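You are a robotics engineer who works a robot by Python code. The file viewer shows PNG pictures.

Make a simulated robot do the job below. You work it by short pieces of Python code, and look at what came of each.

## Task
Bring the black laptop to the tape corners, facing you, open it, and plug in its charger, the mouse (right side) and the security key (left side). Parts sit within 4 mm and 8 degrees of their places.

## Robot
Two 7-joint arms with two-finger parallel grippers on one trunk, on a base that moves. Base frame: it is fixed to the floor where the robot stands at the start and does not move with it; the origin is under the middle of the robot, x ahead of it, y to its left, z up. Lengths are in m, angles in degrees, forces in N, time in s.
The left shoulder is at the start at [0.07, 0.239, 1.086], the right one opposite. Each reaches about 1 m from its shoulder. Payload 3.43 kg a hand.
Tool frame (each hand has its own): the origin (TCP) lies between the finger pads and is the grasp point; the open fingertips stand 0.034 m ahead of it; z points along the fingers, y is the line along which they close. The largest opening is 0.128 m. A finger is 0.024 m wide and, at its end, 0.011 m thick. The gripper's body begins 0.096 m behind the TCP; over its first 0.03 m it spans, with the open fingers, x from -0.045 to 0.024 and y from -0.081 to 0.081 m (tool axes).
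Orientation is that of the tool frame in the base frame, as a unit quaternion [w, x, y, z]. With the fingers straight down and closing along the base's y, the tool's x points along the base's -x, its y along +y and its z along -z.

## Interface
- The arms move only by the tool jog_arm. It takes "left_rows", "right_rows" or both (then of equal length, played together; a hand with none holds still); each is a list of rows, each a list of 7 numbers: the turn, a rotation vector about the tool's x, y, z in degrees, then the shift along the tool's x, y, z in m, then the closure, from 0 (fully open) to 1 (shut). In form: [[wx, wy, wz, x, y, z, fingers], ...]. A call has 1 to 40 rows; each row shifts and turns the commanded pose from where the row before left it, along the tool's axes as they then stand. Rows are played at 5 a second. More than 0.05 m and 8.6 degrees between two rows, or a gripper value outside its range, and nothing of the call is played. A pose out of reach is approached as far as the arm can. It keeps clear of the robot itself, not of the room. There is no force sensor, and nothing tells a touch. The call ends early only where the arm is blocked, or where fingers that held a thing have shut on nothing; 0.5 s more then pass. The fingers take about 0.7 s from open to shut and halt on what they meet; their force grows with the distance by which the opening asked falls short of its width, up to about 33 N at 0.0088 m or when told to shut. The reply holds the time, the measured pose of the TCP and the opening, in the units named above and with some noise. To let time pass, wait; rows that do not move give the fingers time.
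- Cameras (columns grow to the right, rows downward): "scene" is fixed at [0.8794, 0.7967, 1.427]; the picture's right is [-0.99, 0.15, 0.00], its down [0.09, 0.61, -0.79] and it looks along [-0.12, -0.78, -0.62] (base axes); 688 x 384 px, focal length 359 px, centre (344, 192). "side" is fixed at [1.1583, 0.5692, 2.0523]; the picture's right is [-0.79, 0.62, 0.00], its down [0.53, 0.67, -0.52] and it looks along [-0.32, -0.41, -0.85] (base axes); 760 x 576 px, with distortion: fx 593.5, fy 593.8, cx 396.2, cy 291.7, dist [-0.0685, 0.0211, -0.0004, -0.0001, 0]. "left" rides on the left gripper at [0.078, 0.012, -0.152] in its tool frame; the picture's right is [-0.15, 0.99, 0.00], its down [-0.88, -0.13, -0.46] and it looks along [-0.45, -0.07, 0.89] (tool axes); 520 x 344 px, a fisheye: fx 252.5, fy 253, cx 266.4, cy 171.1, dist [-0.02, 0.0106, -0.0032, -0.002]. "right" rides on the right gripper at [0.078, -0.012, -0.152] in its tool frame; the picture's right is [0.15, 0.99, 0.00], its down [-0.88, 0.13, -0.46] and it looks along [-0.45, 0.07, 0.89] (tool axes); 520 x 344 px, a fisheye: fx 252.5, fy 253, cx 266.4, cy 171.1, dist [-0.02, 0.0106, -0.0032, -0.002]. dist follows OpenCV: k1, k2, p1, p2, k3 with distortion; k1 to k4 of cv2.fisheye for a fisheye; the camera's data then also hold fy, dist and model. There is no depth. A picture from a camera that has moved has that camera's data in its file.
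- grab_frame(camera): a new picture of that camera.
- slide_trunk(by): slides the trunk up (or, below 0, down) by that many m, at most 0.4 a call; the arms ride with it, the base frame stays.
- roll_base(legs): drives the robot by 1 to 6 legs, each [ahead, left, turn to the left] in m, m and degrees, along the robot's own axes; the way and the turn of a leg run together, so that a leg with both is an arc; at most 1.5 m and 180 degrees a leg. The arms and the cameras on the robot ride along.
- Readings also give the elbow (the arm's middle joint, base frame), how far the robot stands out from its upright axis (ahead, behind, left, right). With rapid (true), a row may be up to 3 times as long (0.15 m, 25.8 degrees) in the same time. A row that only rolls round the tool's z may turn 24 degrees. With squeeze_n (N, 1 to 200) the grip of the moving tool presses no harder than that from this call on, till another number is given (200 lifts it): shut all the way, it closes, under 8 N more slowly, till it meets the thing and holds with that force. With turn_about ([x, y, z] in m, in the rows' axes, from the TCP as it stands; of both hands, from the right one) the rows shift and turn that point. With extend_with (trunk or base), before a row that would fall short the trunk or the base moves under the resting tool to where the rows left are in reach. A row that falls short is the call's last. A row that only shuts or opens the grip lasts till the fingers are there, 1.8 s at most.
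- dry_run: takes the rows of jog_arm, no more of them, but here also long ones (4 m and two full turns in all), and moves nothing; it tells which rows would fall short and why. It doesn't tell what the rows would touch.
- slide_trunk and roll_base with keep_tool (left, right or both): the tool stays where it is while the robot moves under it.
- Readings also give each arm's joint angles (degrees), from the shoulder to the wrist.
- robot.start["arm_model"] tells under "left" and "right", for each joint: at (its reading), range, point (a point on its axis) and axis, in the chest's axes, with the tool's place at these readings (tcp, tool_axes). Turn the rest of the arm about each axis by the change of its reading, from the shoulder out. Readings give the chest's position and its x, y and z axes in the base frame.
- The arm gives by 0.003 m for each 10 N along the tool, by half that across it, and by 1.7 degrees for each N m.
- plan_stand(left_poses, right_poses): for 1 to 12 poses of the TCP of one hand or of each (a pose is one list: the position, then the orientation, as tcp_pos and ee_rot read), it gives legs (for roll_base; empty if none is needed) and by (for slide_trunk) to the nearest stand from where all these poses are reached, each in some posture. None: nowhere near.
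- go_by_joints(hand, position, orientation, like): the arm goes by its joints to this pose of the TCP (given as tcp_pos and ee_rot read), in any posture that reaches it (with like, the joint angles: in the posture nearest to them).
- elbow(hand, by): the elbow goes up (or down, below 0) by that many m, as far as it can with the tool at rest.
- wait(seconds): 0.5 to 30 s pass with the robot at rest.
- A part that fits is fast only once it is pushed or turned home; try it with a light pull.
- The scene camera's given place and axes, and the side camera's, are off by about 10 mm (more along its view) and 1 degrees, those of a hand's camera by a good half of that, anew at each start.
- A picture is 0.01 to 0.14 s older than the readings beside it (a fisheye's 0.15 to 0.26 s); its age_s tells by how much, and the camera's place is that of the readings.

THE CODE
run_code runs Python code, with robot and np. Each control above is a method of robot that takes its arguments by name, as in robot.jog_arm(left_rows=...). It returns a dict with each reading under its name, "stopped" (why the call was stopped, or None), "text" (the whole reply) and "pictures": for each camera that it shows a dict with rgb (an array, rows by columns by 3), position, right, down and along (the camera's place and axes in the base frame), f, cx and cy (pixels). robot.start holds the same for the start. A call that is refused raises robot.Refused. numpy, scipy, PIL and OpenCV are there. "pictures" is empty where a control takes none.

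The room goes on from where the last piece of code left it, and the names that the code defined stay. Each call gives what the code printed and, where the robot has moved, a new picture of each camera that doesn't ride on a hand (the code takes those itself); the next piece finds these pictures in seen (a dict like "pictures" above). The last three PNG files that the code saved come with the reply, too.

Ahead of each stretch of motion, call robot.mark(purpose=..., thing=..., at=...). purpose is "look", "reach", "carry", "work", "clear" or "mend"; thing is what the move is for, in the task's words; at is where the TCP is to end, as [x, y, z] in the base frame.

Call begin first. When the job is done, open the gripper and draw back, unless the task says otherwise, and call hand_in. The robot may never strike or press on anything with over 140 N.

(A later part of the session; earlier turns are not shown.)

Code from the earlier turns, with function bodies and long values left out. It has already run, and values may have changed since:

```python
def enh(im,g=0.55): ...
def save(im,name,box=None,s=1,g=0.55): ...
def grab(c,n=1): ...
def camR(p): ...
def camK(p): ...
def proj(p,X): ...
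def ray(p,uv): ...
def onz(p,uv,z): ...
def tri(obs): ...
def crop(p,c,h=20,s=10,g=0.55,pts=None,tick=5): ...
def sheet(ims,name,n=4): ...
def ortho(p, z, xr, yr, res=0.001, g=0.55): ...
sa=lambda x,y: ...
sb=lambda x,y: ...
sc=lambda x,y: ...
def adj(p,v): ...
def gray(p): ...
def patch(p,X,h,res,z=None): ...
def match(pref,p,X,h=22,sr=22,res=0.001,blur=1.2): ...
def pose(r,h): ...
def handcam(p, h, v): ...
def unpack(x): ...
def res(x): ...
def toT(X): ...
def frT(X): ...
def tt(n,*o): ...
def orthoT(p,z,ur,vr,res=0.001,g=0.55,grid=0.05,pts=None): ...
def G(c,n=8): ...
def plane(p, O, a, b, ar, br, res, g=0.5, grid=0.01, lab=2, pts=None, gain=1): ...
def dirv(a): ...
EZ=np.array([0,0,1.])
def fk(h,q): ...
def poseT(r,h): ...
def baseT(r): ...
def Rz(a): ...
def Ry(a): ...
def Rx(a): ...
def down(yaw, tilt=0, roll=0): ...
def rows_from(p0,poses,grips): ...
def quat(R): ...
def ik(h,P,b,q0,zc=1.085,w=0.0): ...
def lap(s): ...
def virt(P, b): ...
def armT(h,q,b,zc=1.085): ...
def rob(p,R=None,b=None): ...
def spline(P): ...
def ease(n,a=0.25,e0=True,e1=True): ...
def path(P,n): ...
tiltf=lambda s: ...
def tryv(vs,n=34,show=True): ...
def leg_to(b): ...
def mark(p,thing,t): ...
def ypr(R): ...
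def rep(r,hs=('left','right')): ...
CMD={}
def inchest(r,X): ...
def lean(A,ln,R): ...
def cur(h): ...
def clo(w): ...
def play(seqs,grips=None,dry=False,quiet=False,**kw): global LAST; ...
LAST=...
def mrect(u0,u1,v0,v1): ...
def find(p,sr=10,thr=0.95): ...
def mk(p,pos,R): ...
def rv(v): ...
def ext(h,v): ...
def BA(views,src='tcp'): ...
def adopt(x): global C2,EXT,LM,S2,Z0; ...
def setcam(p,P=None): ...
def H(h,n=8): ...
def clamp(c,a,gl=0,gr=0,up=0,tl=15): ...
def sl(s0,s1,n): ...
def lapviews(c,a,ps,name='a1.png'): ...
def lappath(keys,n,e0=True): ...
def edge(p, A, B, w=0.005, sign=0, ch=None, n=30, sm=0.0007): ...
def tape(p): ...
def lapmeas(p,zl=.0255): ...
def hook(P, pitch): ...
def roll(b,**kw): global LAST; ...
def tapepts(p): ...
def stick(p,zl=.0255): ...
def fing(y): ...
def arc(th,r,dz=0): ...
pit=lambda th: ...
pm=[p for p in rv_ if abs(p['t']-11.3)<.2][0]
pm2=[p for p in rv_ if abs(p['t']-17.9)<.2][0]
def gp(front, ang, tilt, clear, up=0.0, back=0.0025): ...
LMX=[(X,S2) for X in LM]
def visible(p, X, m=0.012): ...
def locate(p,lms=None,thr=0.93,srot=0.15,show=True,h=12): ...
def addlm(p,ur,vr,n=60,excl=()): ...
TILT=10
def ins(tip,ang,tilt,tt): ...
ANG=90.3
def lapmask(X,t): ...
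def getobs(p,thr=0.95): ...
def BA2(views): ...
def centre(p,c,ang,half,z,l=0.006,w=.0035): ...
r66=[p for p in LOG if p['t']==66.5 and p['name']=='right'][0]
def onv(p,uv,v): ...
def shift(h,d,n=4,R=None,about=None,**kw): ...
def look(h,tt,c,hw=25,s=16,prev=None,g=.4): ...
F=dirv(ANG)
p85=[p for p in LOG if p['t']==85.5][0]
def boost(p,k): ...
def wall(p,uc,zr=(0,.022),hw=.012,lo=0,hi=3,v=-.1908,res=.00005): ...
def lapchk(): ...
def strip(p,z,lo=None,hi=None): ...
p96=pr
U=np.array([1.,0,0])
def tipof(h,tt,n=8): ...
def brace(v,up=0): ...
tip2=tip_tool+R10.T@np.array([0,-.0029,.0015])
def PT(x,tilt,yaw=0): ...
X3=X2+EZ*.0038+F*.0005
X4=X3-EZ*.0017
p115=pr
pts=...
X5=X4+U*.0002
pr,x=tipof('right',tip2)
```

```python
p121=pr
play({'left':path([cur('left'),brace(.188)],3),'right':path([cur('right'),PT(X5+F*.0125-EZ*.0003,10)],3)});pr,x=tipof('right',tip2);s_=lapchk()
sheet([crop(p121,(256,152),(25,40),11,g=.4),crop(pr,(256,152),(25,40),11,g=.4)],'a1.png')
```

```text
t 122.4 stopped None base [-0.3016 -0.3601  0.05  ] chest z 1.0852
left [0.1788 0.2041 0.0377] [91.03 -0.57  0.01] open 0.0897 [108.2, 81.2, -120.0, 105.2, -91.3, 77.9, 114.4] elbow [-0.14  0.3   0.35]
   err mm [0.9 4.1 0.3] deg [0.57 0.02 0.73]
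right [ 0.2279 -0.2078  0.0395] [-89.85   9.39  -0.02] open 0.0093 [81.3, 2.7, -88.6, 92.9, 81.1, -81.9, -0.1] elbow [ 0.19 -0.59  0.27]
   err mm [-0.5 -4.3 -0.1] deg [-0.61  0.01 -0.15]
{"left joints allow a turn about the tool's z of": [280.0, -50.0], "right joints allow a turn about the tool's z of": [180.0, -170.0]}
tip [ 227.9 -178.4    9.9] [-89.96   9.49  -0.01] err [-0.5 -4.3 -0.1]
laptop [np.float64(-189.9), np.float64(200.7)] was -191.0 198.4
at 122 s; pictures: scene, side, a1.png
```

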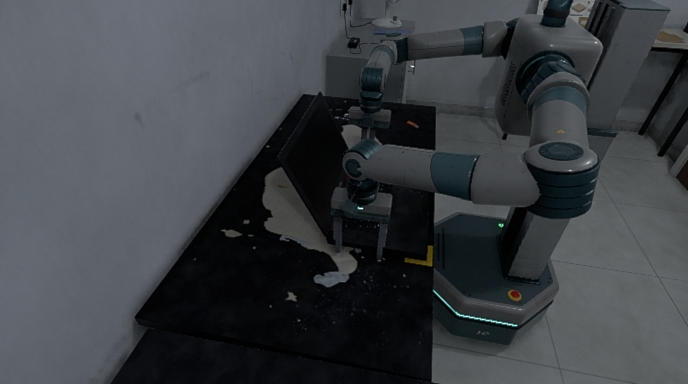

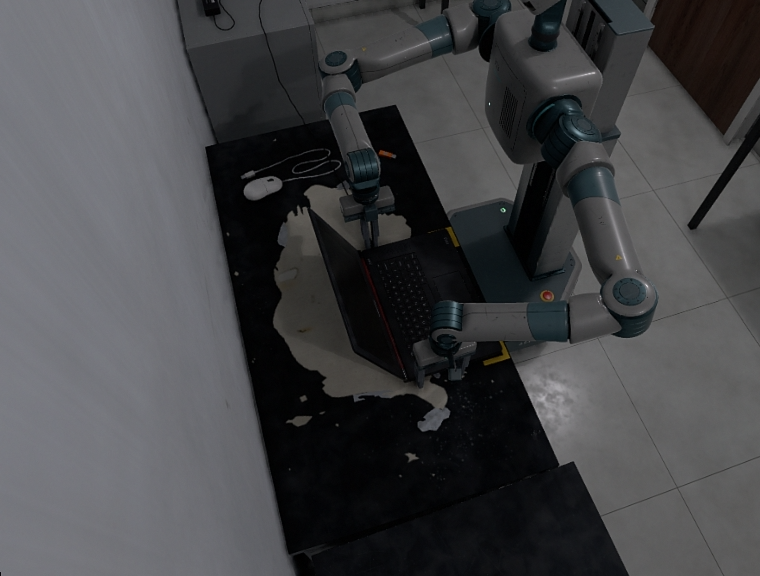

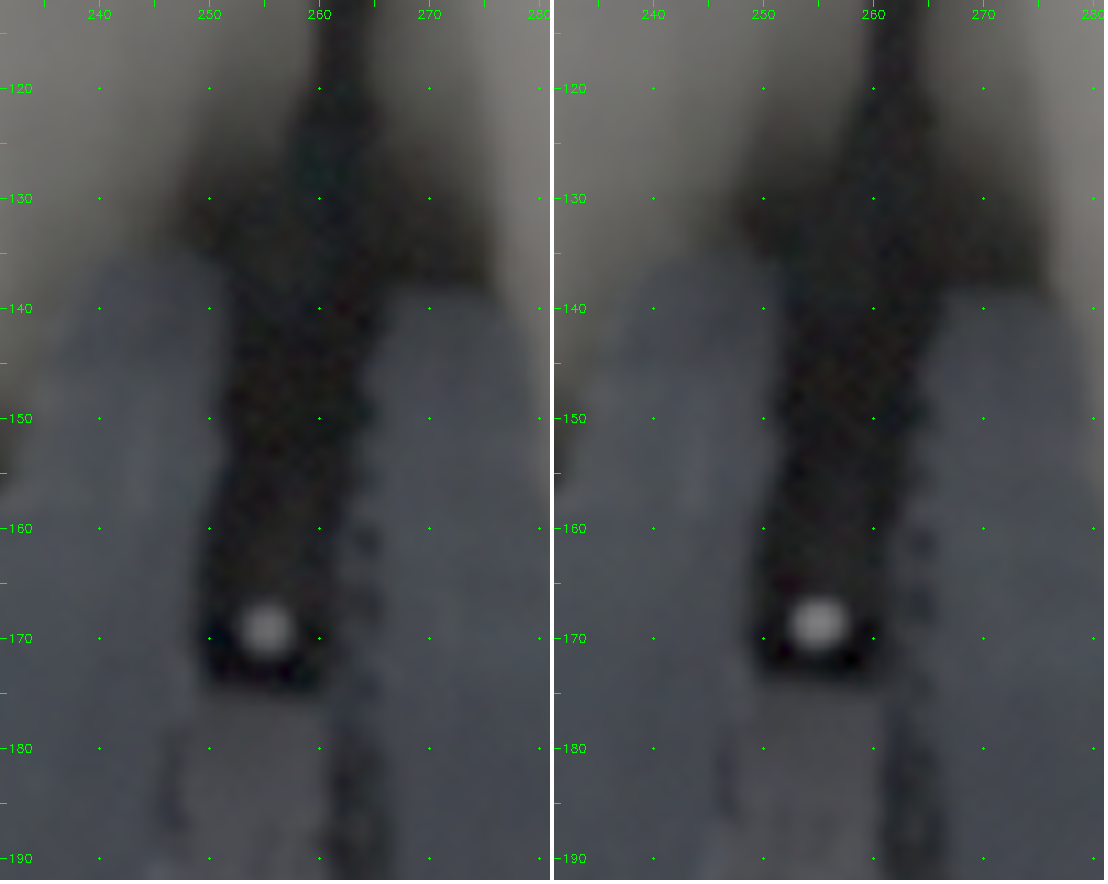

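```python
X6=X5+F*.008-EZ*.0003;p122=pr
mark('mend','charger plug',PT(X6-F*.007,10)[0])
play({'right':[PT(X6+F*.002,10),PT(X6,10),PT(X6,10),PT(X6-F*.003,10),PT(X6-F*.007,10)]},{'right':[1,1,clo(.017),clo(.017),clo(.017)]});pr,x=tipof('right',tip2,16)
sheet([crop(p122,(256,152),(25,40),11,g=.4),crop(pr,(256,152),(25,40),11,g=.4)],'a1.png')
```

```text
t 124.0 stopped None base [-0.3016 -0.3599  0.05  ] chest z 1.0835
right [ 0.227  -0.2138  0.0393] [-89.85   9.96  -0.04] open 0.0171 [80.9, 4.0, -88.4, 94.4, 80.9, -81.4, 0.0] elbow [ 0.2  -0.6   0.27]
   err mm [-1.4  1.2 -0.3] deg [-0.04  0.04 -0.15]
{"right joints allow a turn about the tool's z of": [180.0, -170.0]}
tip [ 226.5 -183.5    9.5] [-89.92  10.15  -0.06] err [-1.4  1.2 -0.3]
at 124 s; pictures: scene, side, a1.png
```

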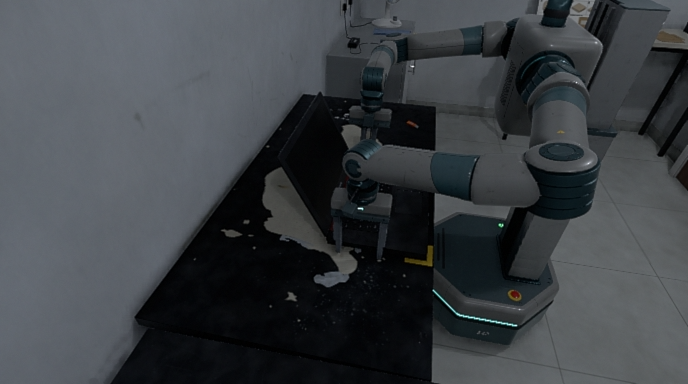

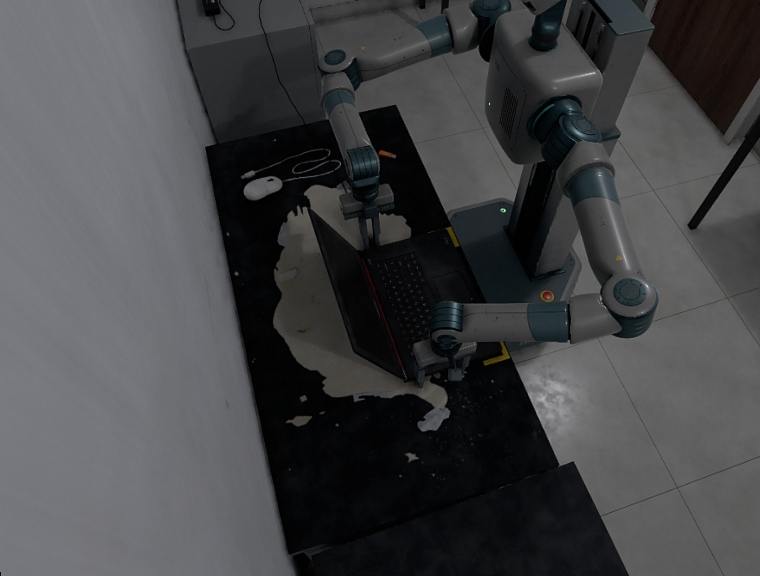

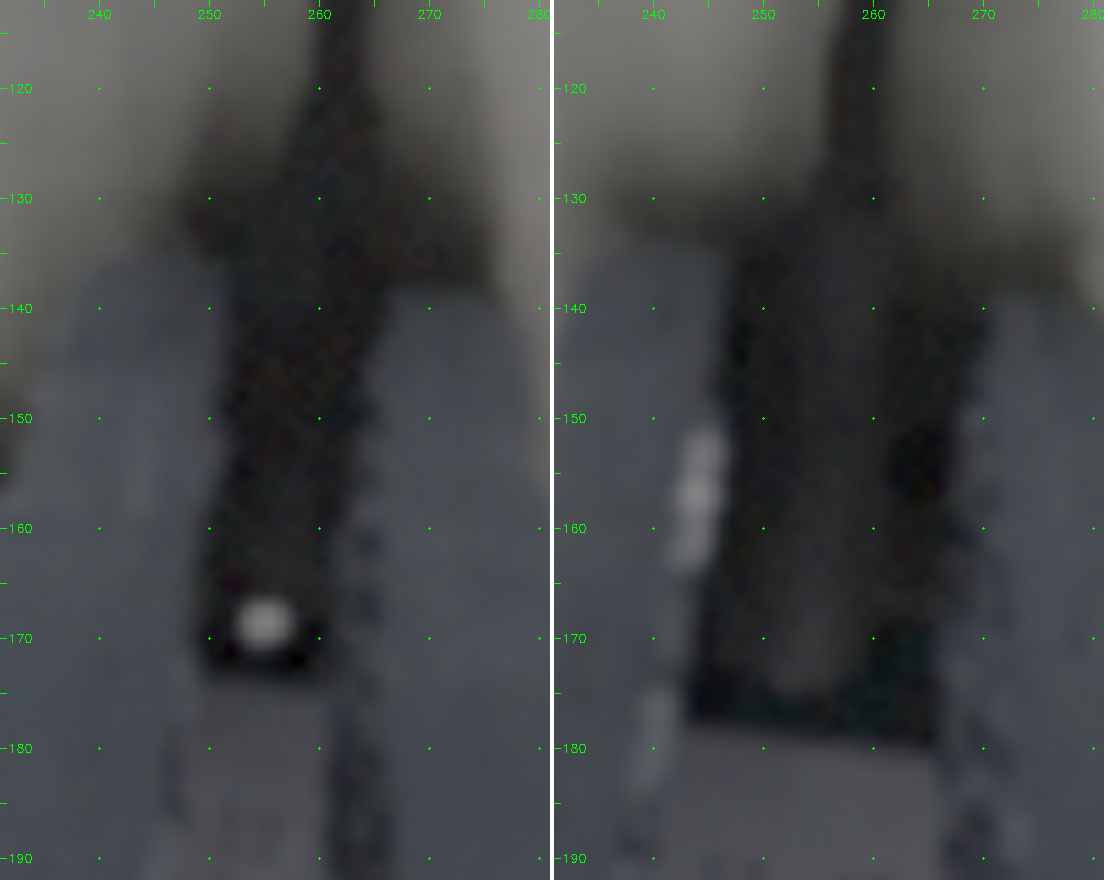

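```python
X7=X6-F*.007+U*.0012;p124=pr
mark('work','charger plug',PT(X7+F*.005,10)[0])
play({'right':[PT(X7,10),PT(X7,10),PT(X7+F*.002,10),PT(X7+F*.004,10),PT(X7+F*.0055,10)]},{'right':[clo(.017),1,1,1,1]});pr,x=tipof('right',tip2,16);s_=lapchk()
sheet([crop(p124,(256,152),(25,40),11,g=.4),crop(pr,(256,152),(25,40),11,g=.4)],'a1.png')
```

```text
t 125.7 stopped None base [-0.3015 -0.3601  0.05  ] chest z 1.0835
right [ 0.2285 -0.2126  0.0395] [-89.78   9.81  -0.  ] open 0.0091 [81.7, 3.5, -89.1, 93.6, 81.7, -81.1, -0.2] elbow [ 0.19 -0.59  0.27]
   err mm [-1.1 -3.1 -0.1] deg [-0.19  0.   -0.08]
{"right joints allow a turn about the tool's z of": [180.0, -170.0]}
tip [ 227.6 -182.8    9.7] [-89.79   9.87  -0.02] err [-1.1 -3.1 -0.1]
laptop [np.float64(-189.9), np.float64(200.7)] was -191.0 198.4
at 126 s; pictures: scene, side, a1.png
```

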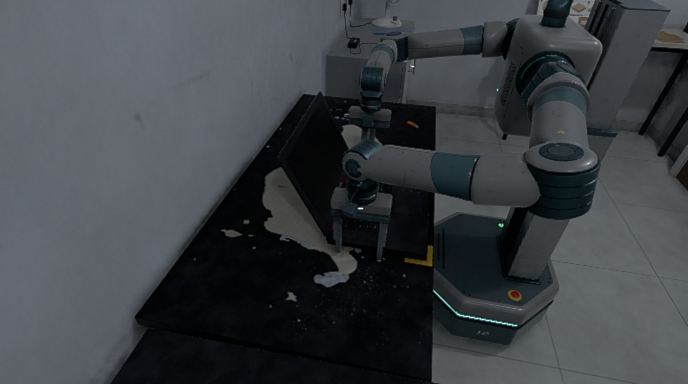

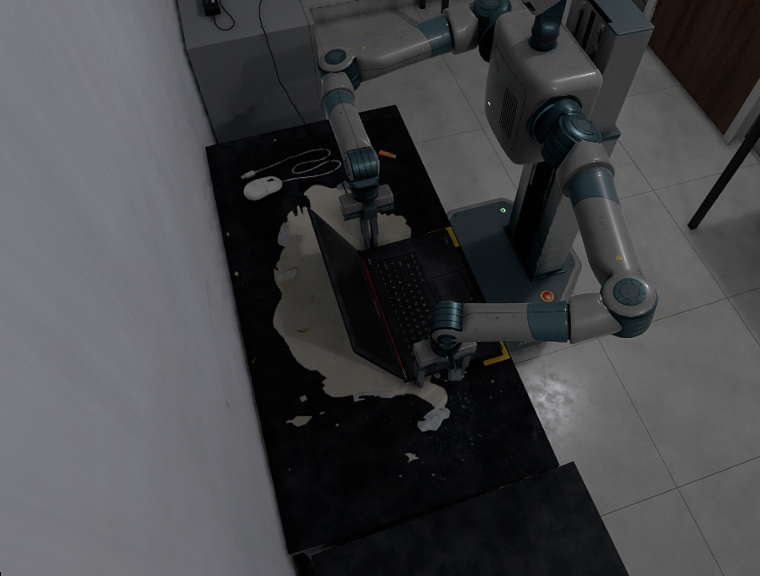

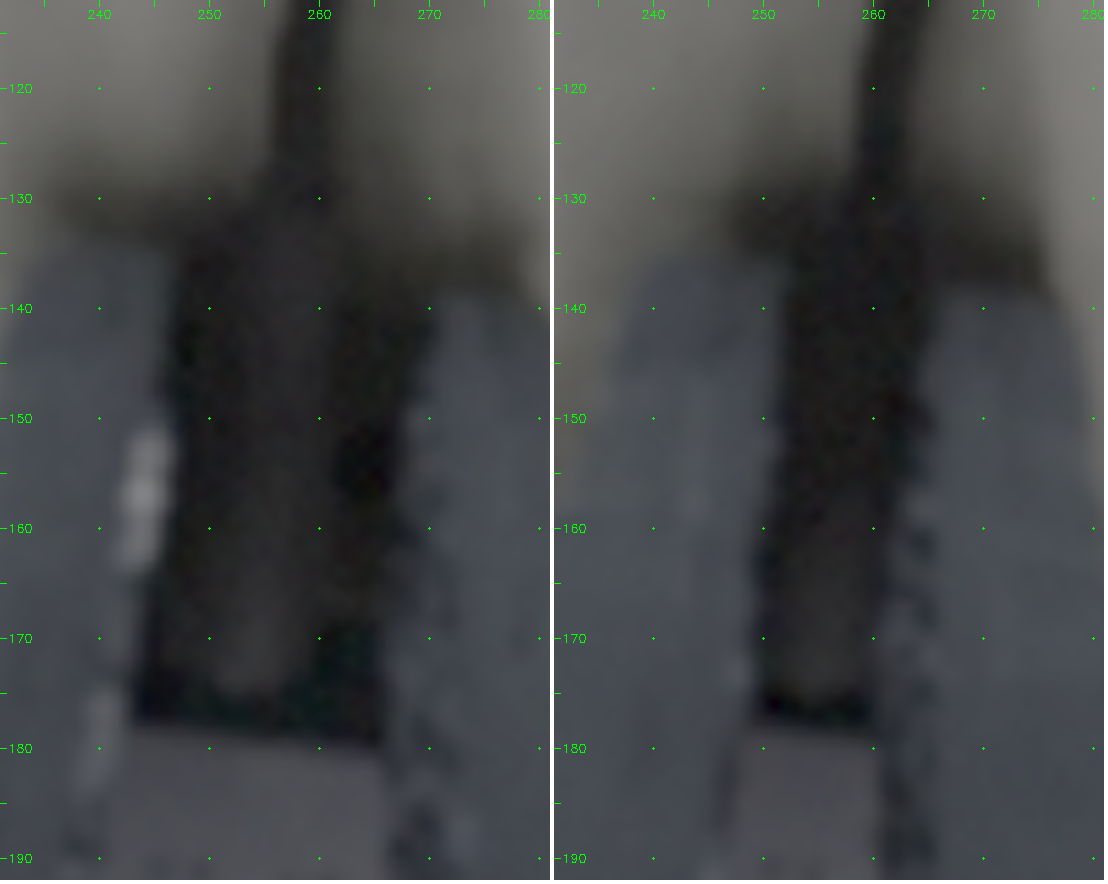

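```python
p125=pr
mark('work','charger plug',PT(X7-F*.003,10)[0])
play({'right':[PT(X7+F*a,10) for a in(.003,0,-.002,-.003)]});pr,x=tipof('right',tip2,16);s_=lapchk()
sheet([crop(p125,(256,152),(25,40),11,g=.4),crop(pr,(256,152),(25,40),11,g=.4)],'a1.png')
```

```text
t 127.0 stopped None base [-0.3015 -0.3599  0.05  ] chest z 1.0842
right [ 0.2262 -0.2148  0.0382] [-89.51  10.65   0.2 ] open 0.0091 [81.4, 4.5, -88.9, 94.9, 81.3, -80.3, -0.1] elbow [ 0.19 -0.6   0.27]
   err mm [-3.4  3.2 -1.4] deg [ 0.66 -0.19  0.15]
{"right joints allow a turn about the tool's z of": [180.0, -170.0]}
tip [ 227.1 -184.2    9.7] [-89.64  10.79   0.06] err [-3.4  3.2 -1.4]
laptop [np.float64(-191.5), np.float64(198.9)] was -191.0 198.4
at 127 s; pictures: scene, side, a1.png
```

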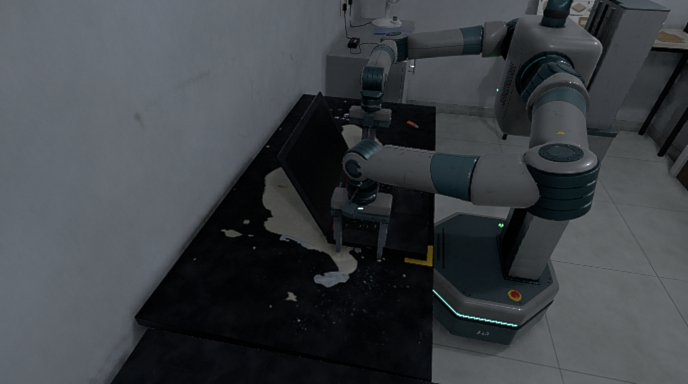

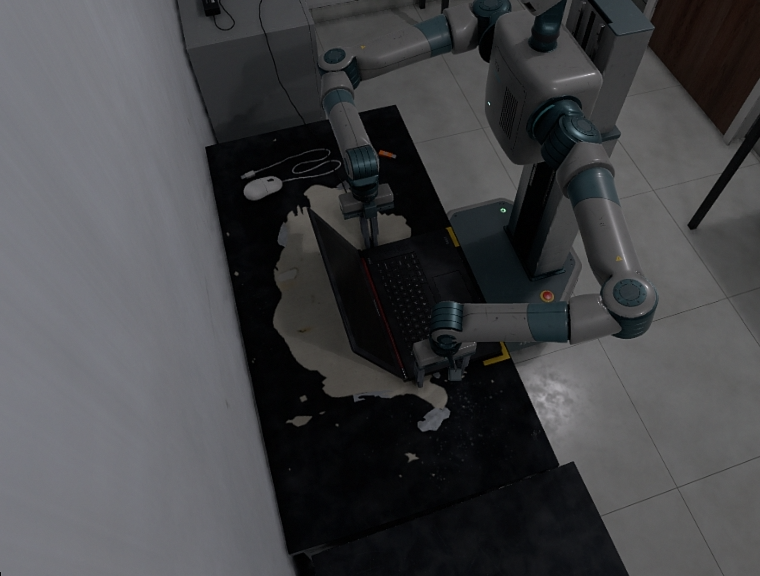

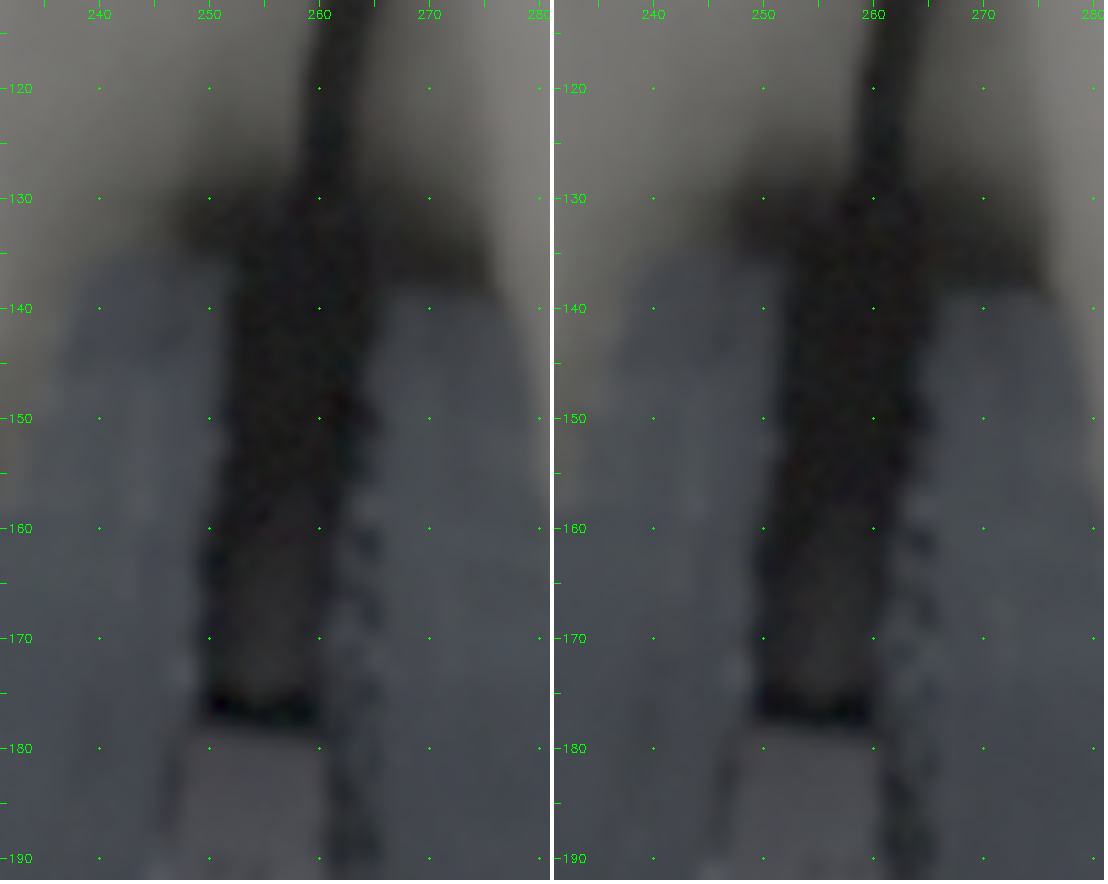

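```python
mark('clear','charger plug',PT(X7-F*.01+EZ*.04,10)[0])
play({'right':[PT(X7-F*.001,10),PT(X7-F*.001,10)]},{'right':[1,clo(.026)]},quiet=True)
Pg=gp([.5105,-.5552],11.5,TILT,.001,up=.03,back=.004)
p0=cur('right')
sq=path([p0,(p0[0]+[.002,-.022,.03],p0[1]),(np.array([.36,-.42,.125]),down(-130,TILT)),Pg],17)
gr={'right':list(np.linspace(clo(.026),clo(.034),4))}
mark('reach','mouse plug',Pg[0])
if play({'right':sq},gr,dry=True):
    play({'right':sq},gr);pr=H('right',24);locate(pr);pmp=pr
    sheet([orthoT(p,.0055,(.465,.535),(-.592,-.522),.00012,grid=.005,g=.8) for p in(pr,pm,pm2)],'a1.png');save(pr['rgb'],'h.png',s=2)
```

```text
17 rows, max 8.4 0.039 every row is in reach
t 131.9 stopped None base [-0.3015 -0.36    0.05  ] chest z 1.0845
right [ 0.4871 -0.5592  0.0643] [-168.42   10.11   -0.31] open 0.034 [84.3, 26.6, -84.8, 66.4, 79.8, -81.2, 28.4] elbow [ 0.16 -0.76  0.3 ]
   err mm [-2.2  0.3 -1.7] deg [ 0.32 -0.04  0.14]
{"right joints allow a turn about the tool's z of": [140.0, -200.0]}
loc right 131.9 28 d mm [-0.67  0.11 -0.1 ] deg [0.03 0.01 0.07] sd [0.33 0.46 0.7 ] med 0.25
at 132 s; pictures: scene, side, a1.png, h.png
```

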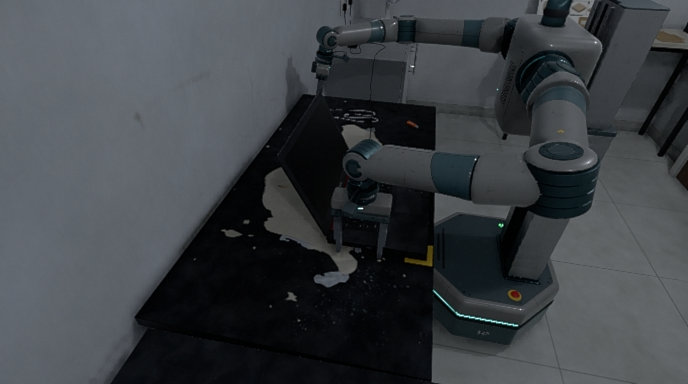

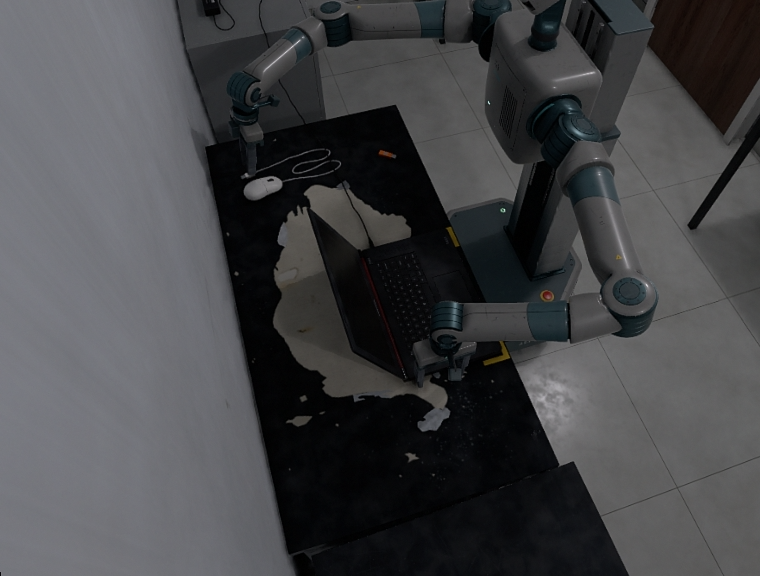

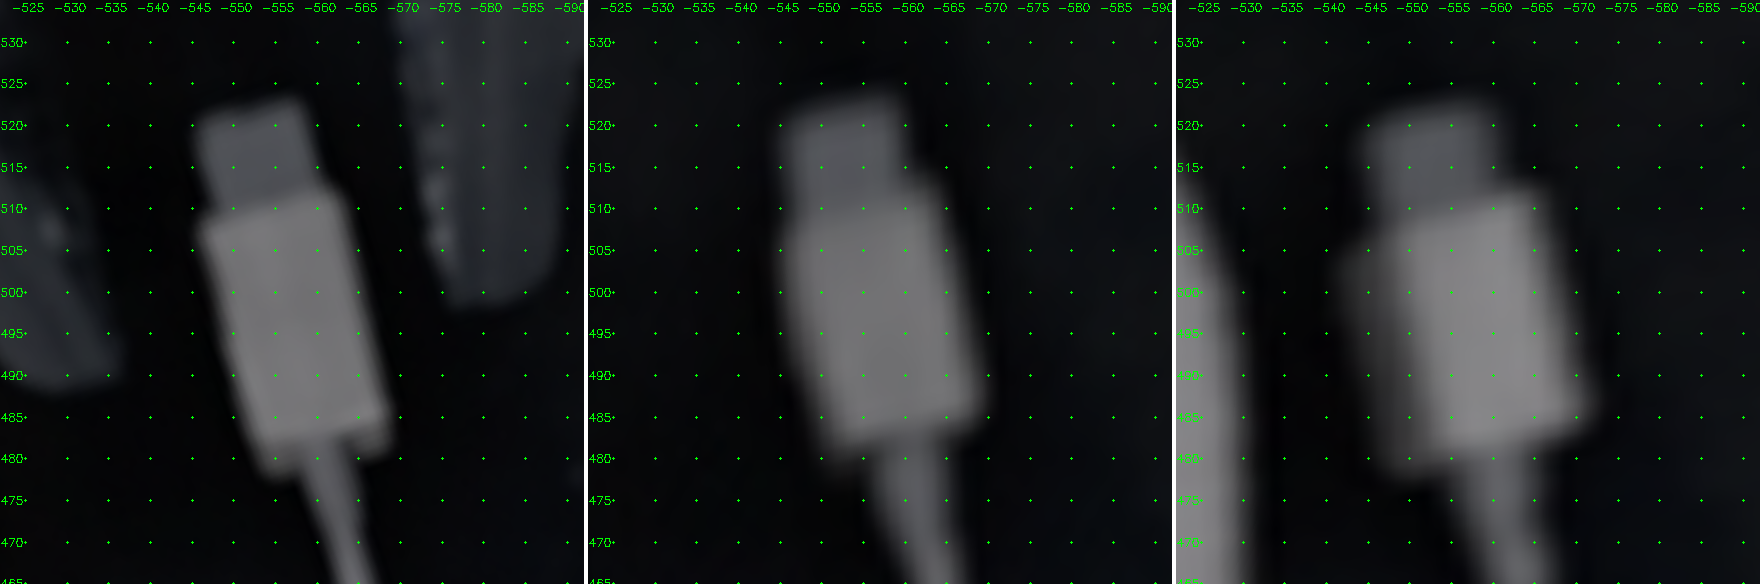

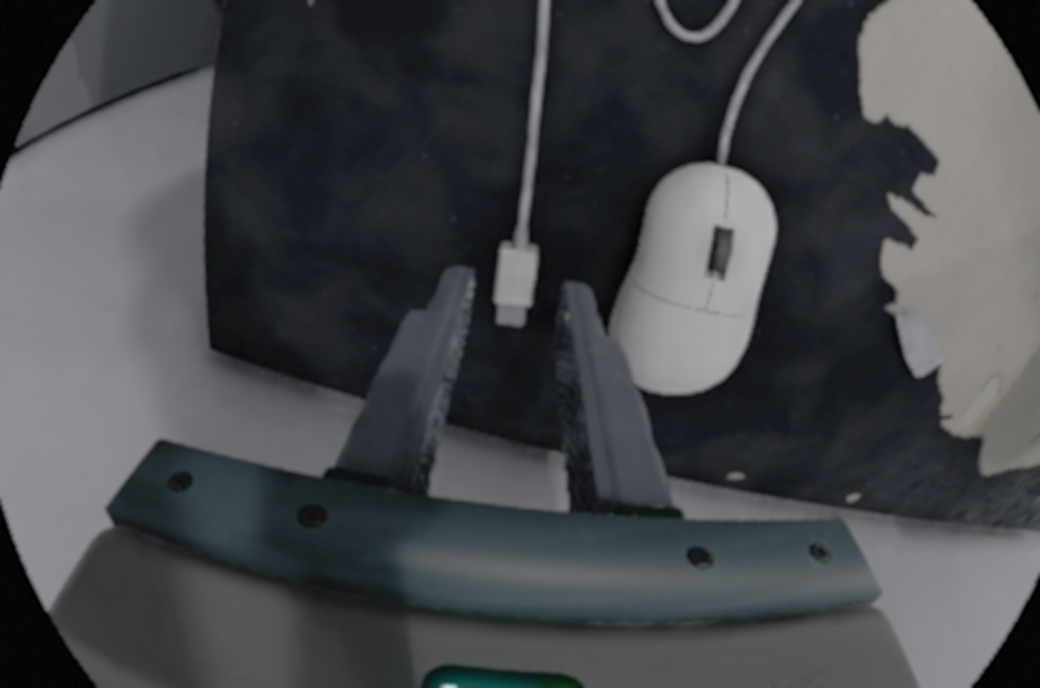

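```python
CMD['right']=pr['true']
MF=np.array([.509,-.5547]);MA=13.2
Pg=gp(MF,MA,TILT,.0004,back=.0045)
mark('reach','mouse plug',Pg[0])
play({'right':path([cur('right'),Pg],5)},{'right':list(np.linspace(clo(.034),clo(.026),5))});pr=H('right',16);locate(pr);pmb=pr
print('true-target',(pr['true'][0]-Pg[0])*1000,ypr(pr['true'][1]))
sheet([crop(pr,(258,155),(40,45),9,g=.7),orthoT(pr,.0055,(.465,.535),(-.592,-.522),.00012,grid=.005,g=.8)],'a1.png')
```

```text
t 133.4 stopped None base [-0.3015 -0.36    0.05  ] chest z 1.0845
right [ 0.4883 -0.5597  0.0377] [-166.98    9.68    0.31] open 0.0251 [82.2, 26.0, -85.1, 65.1, 78.5, -79.5, 26.5] elbow [ 0.16 -0.76  0.28]
   err mm [0.9 0.1 2.3] deg [-0.37  0.24 -0.23]
{"right joints allow a turn about the tool's z of": [150.0, -190.0]}
loc right 133.4 22 d mm [-0.48 -0.65 -0.68] deg [-0.05 -0.02  0.26] sd [0.5  0.62 0.77] med 0.41
true-target [ 0.4538 -0.5626  1.6566] [-166.7     9.69    0.37]
at 133 s; pictures: scene, side, a1.png
```

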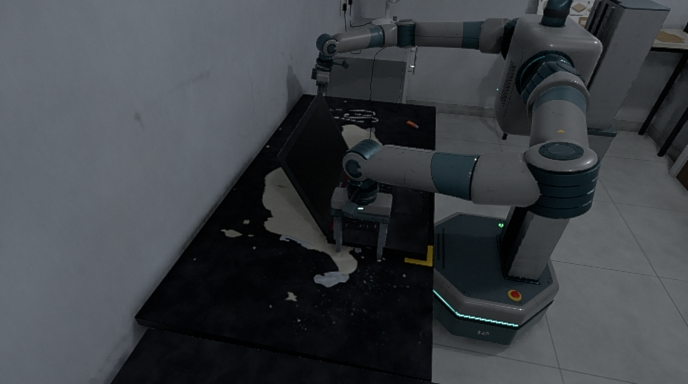

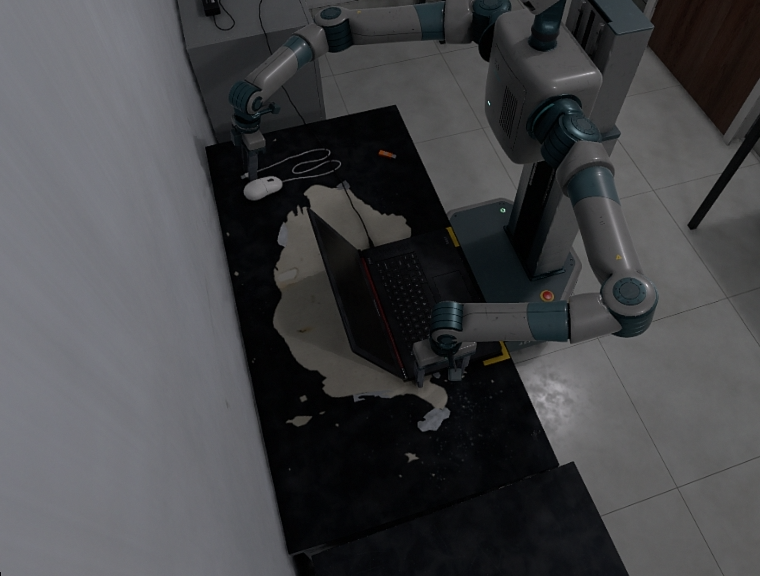

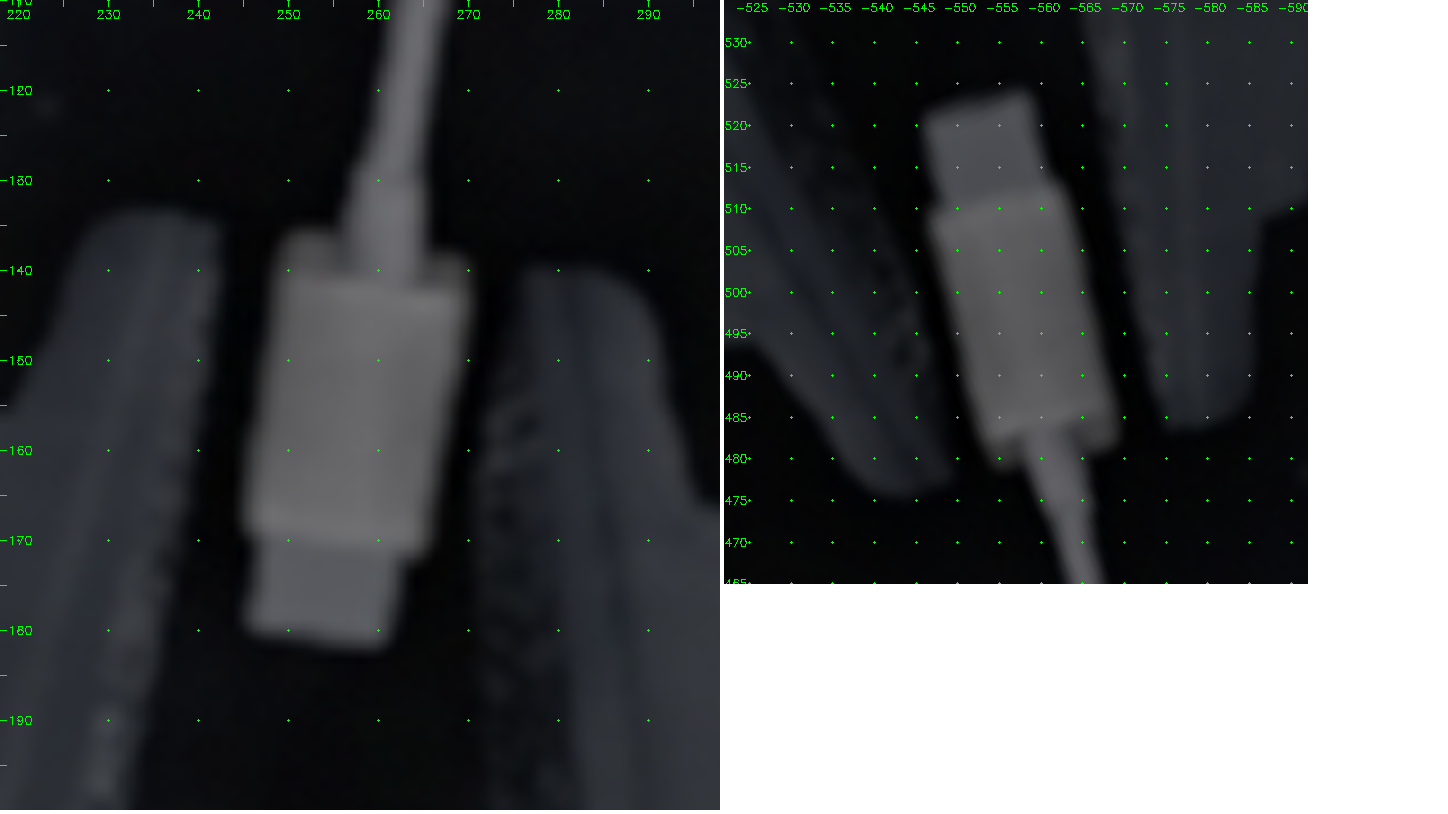

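```python
t,R=cur('right');Pg2=(t+[0,.0003,-.0009],R)
play({'right':[Pg2,Pg2]},{'right':[clo(.026),1.0]});pr=H('right',16);locate(pr);pmg=pr
tg,Rg=pr['true']
def nose(p,c,ang,z):
    d=dirv(ang);n=dirv(ang+90);c=np.r_[c,z]
    e=edge(p,c-n*.004,c+n*.004,w=.003);a=edge(p,c-d*.008+n*.0062,c-d*.002+n*.0062,w=.002);b=edge(p,c-d*.008-n*.0062,c-d*.002-n*.0062,w=.002)
    X=c+d*((e-c)@d)+n*(((a+b)/2-c)@n);print('nose end',X,'width',(a-b)@n);return X
Xn=nose(pr,[.522,-.552],MA,.0059);tipM=Rg.T@(Xn-EZ*.00225-tg);TM=ypr(Rg)[1];print(tipM,TM)
PORTM=np.array([.1312,-.1916,.0096])
def PM(x,tilt=None,yaw=0):
    R=down(ANG+180+yaw,TM if tilt is None else tilt);return np.array(x)-R@tipM,R
CMD['right']=pr['true'];p0=cur('right');Pp=PM(PORTM-F*.012+EZ*.0005)
sq=path([p0,(p0[0]+[-.015,-.003,.03],down(195,TM)),(np.array([.27,-.47,.095]),down(228,TM)),(np.array([.145,-.31,.062]),down(262,TM)),Pp],24)
mark('carry','mouse plug',Pp[0])
if LAST['right_opening']>0.012 and play({'right':sq+[PM(PORTM+F*.02)]},dry=True):
    play({'right':sq});pr,x=tipof('right',tipM,30);pm_a=pr
    sheet([crop(pmg,(256,170),(30,40),11,g=.6),crop(pr,(256,170),(30,40),11,g=.45)],'a1.png');save(pr['rgb'],'h.png',s=2,g=.45)
```

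```text
t 134.1 stopped None base [-0.3015 -0.36    0.05  ] chest z 1.0845
right [ 0.4884 -0.5582  0.036 ] [-166.87    9.67    0.2 ] open 0.0148 [82.2, 25.9, -85.1, 65.0, 78.5, -79.6, 26.3] elbow [ 0.16 -0.75  0.28]
   err mm [1.  1.3 1.5] deg [-0.27  0.27 -0.11]
{"right joints allow a turn about the tool's z of": [150.0, -190.0]}
loc right 134.1 22 d mm [-0.84 -1.55  0.97] deg [-0.07  0.08  0.05] sd [0.39 0.73 0.78] med 0.32
nose end [ 0.5218 -0.552   0.0059] width 0.01269999999999993
[-0.0291 -0.0001  0.0387] 9.58
25 rows, max 5.0 0.034 every row is in reach
t 139.7 stopped None base [-0.3015 -0.36    0.05  ] chest z 1.0837
right [ 0.1333 -0.2372  0.0412] [-89.93   9.99   0.12] open 0.0148 [81.2, 6.5, -90.7, 112.6, 78.2, -82.0, 16.1] elbow [ 0.19 -0.62  0.27]
   err mm [ 2.   1.5 -2.2] deg [ 0.41 -0.11 -0.25]
{"right joints allow a turn about the tool's z of": [170.0, -190.0]}
tip [ 134.4 -201.8    7.1] [-90.13  10.02   0.09] err [ 2.   1.5 -2.2]
at 140 s; pictures: scene, side, a1.png, h.png
```

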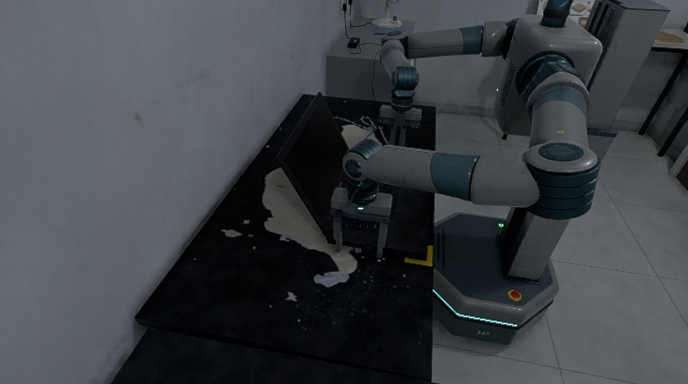

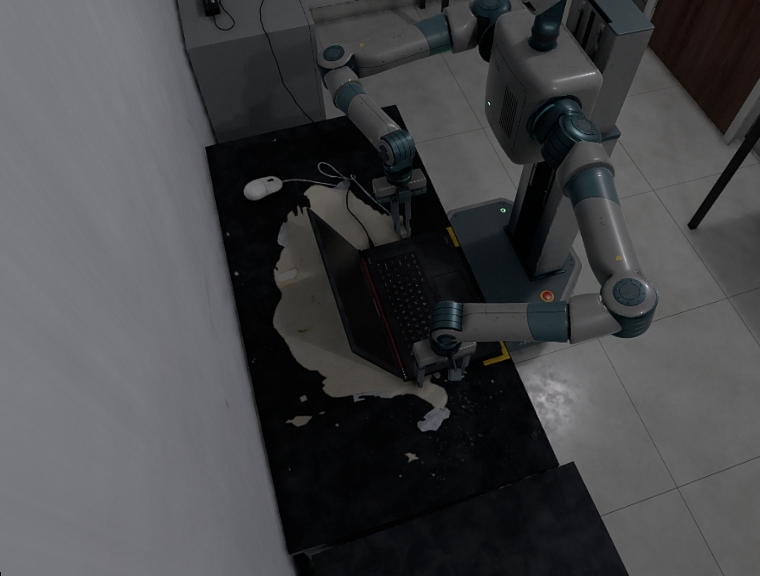

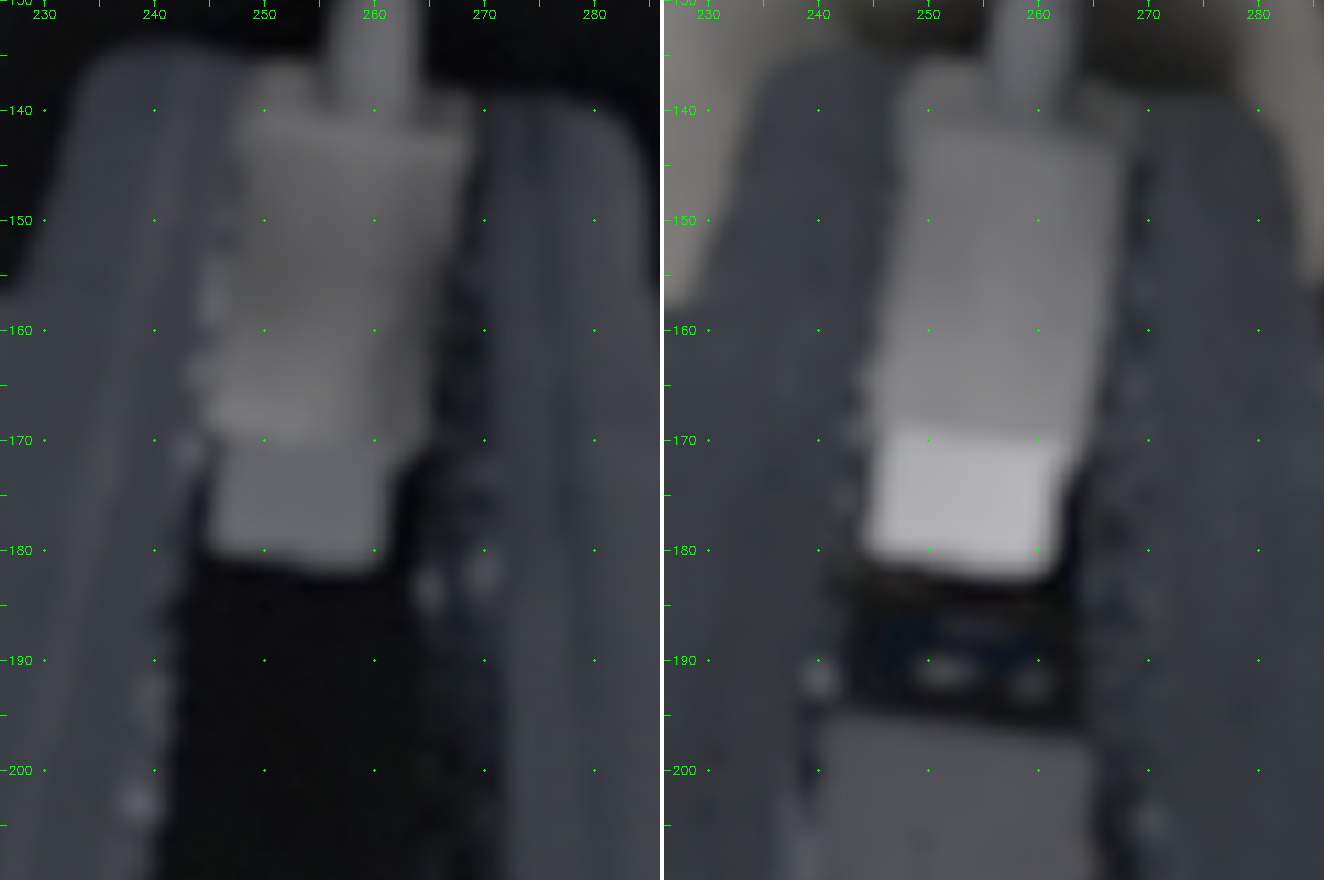

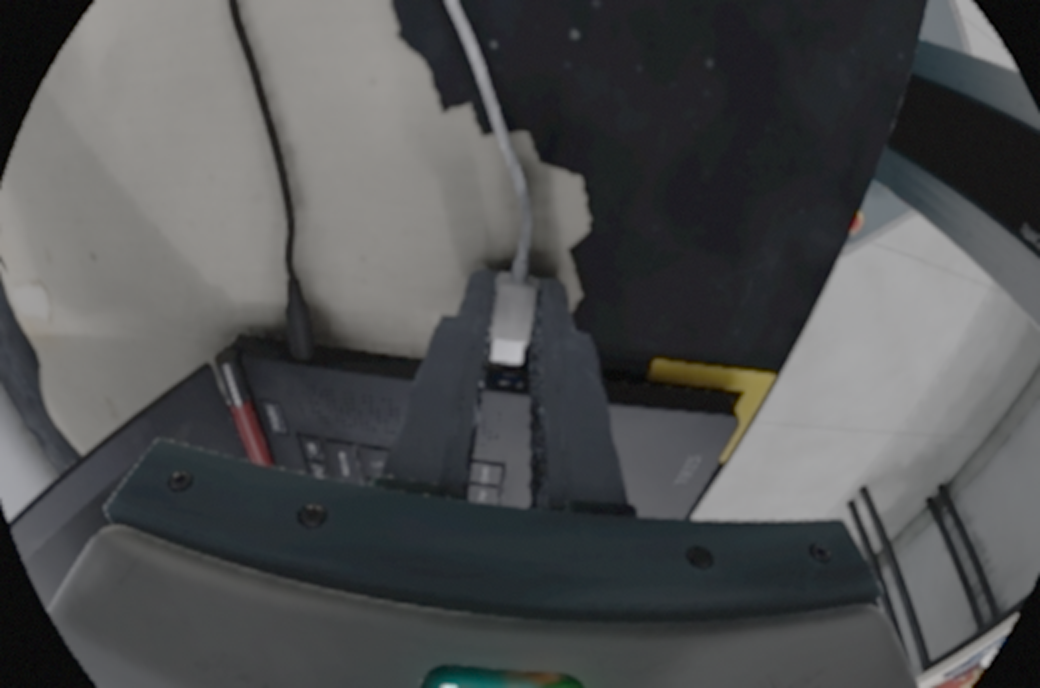

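```python
locate(pr);s_=lapchk()
print([edge(pr,(a,-.191,.0184),(b,-.191,.0184),w=.003,sign=1)[1] for a,b in((.126,.138),(.05,.08),(.19,.215))])
sheet([plane(pr,[0,-.1914,0],[1,0,0],EZ,(.118,.146),(-.006,.022),.00005,gain=14,grid=.002,g=.7),wall(pr,.132,hw=.014,hi=4,v=-.1914,zr=(-.006,.022)),plane(r66,[0,-.1910,0],[1,0,0],EZ,(.118,.146),(-.006,.022),.00005,gain=6,grid=.002,g=.7),plane(p96,[0,-.1910,0],[1,0,0],EZ,(.118,.146),(-.006,.022),.00005,gain=10,grid=.002,g=.7),plane(p85,[0,-.1910,0],[1,0,0],EZ,(.118,.146),(-.006,.022),.00005,gain=10,grid=.002,g=.7),orthoT(pr,.0095,(.212,.24),(-.215,-.187),.00005,grid=.002,g=.35)],'a1.png',3)
```

```text
loc right 139.7 16 d mm [ 0.83  0.01 -1.06] deg [ 0.03  0.03 -0.19] sd [0.21 0.17 0.37] med 1.05
laptop [np.float64(-193.0), np.float64(198.8)] was -191.0 198.4
[np.float64(-0.1923), np.float64(-0.1927), np.float64(-0.1917)]
at 140 s; pictures: a1.png
```

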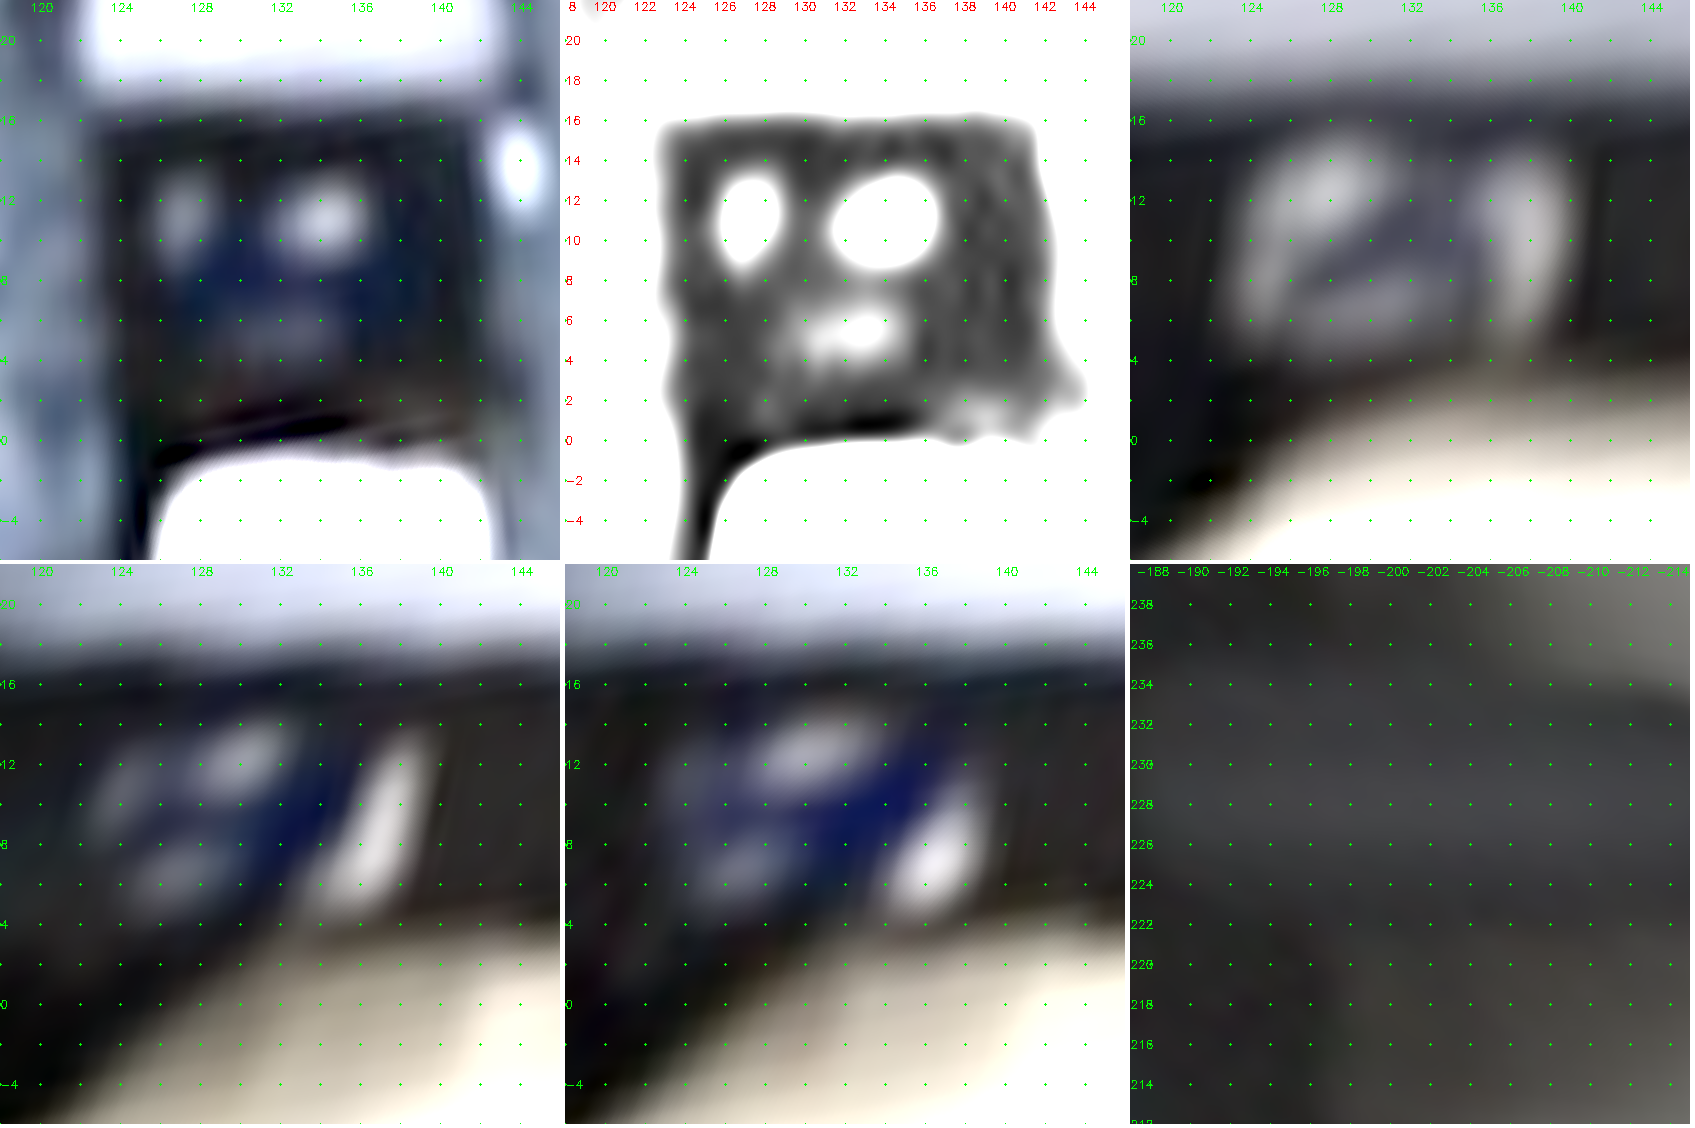

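```python
# local landmarks from this view, so that the next steps are measured against it
nb=len(LMX);addlm(pr,(.012,.5),(-.42,-.205),70,[(.1,.2,-.42,-.2),(.205,.27,-.42,-.2)]);LMM=LMX[nb:];del LMX[nb:]
def tipof2(h,tt,lms,n=12):
    p=H(h,n);locate(p,lms,thr=.95);T=p.get('true',p['pose']);x=T[0]+T[1]@tt;print('tip',(x*1000).round(1),ypr(T[1]),'err',((poseT(LAST,h)[0]-CMD[h][0])*1000).round(1));return p,x
XM=PORTM-F*.012+EZ*.0005+np.array([-.0012,.007,.0021])
mark('carry','mouse plug',PM(XM)[0])
play({'right':path([cur('right'),PM(XM)],4)},quiet=True);pr,x=tipof2('right',tipM,LMM,24)
def wv(p): 
    print('top edge',edge(p,(.127,-.192,.0184),(.139,-.192,.0184),w=.003,sign=1)[1])
    return [plane(p,[0,-.1914,0],[1,0,0],EZ,(.118,.146),(-.006,.022),.00005,gain=g_,grid=.002,g=.7) for g_ in(14,2)]
sheet(wv(pr),'a1.png',3)
```

```text
added 52
loc right 140.9 42 d mm [ 1.14 -0.35 -1.58] deg [ 0.01  0.07 -0.23] sd [0.12 0.1  0.14] med 0.37
tip [ 133.4 -196.4    8.7] [-90.18  10.     0.05] err [ 1.8  0.3 -2.2]
top edge -0.19210000000000002
at 141 s; pictures: scene, side, a1.png
```

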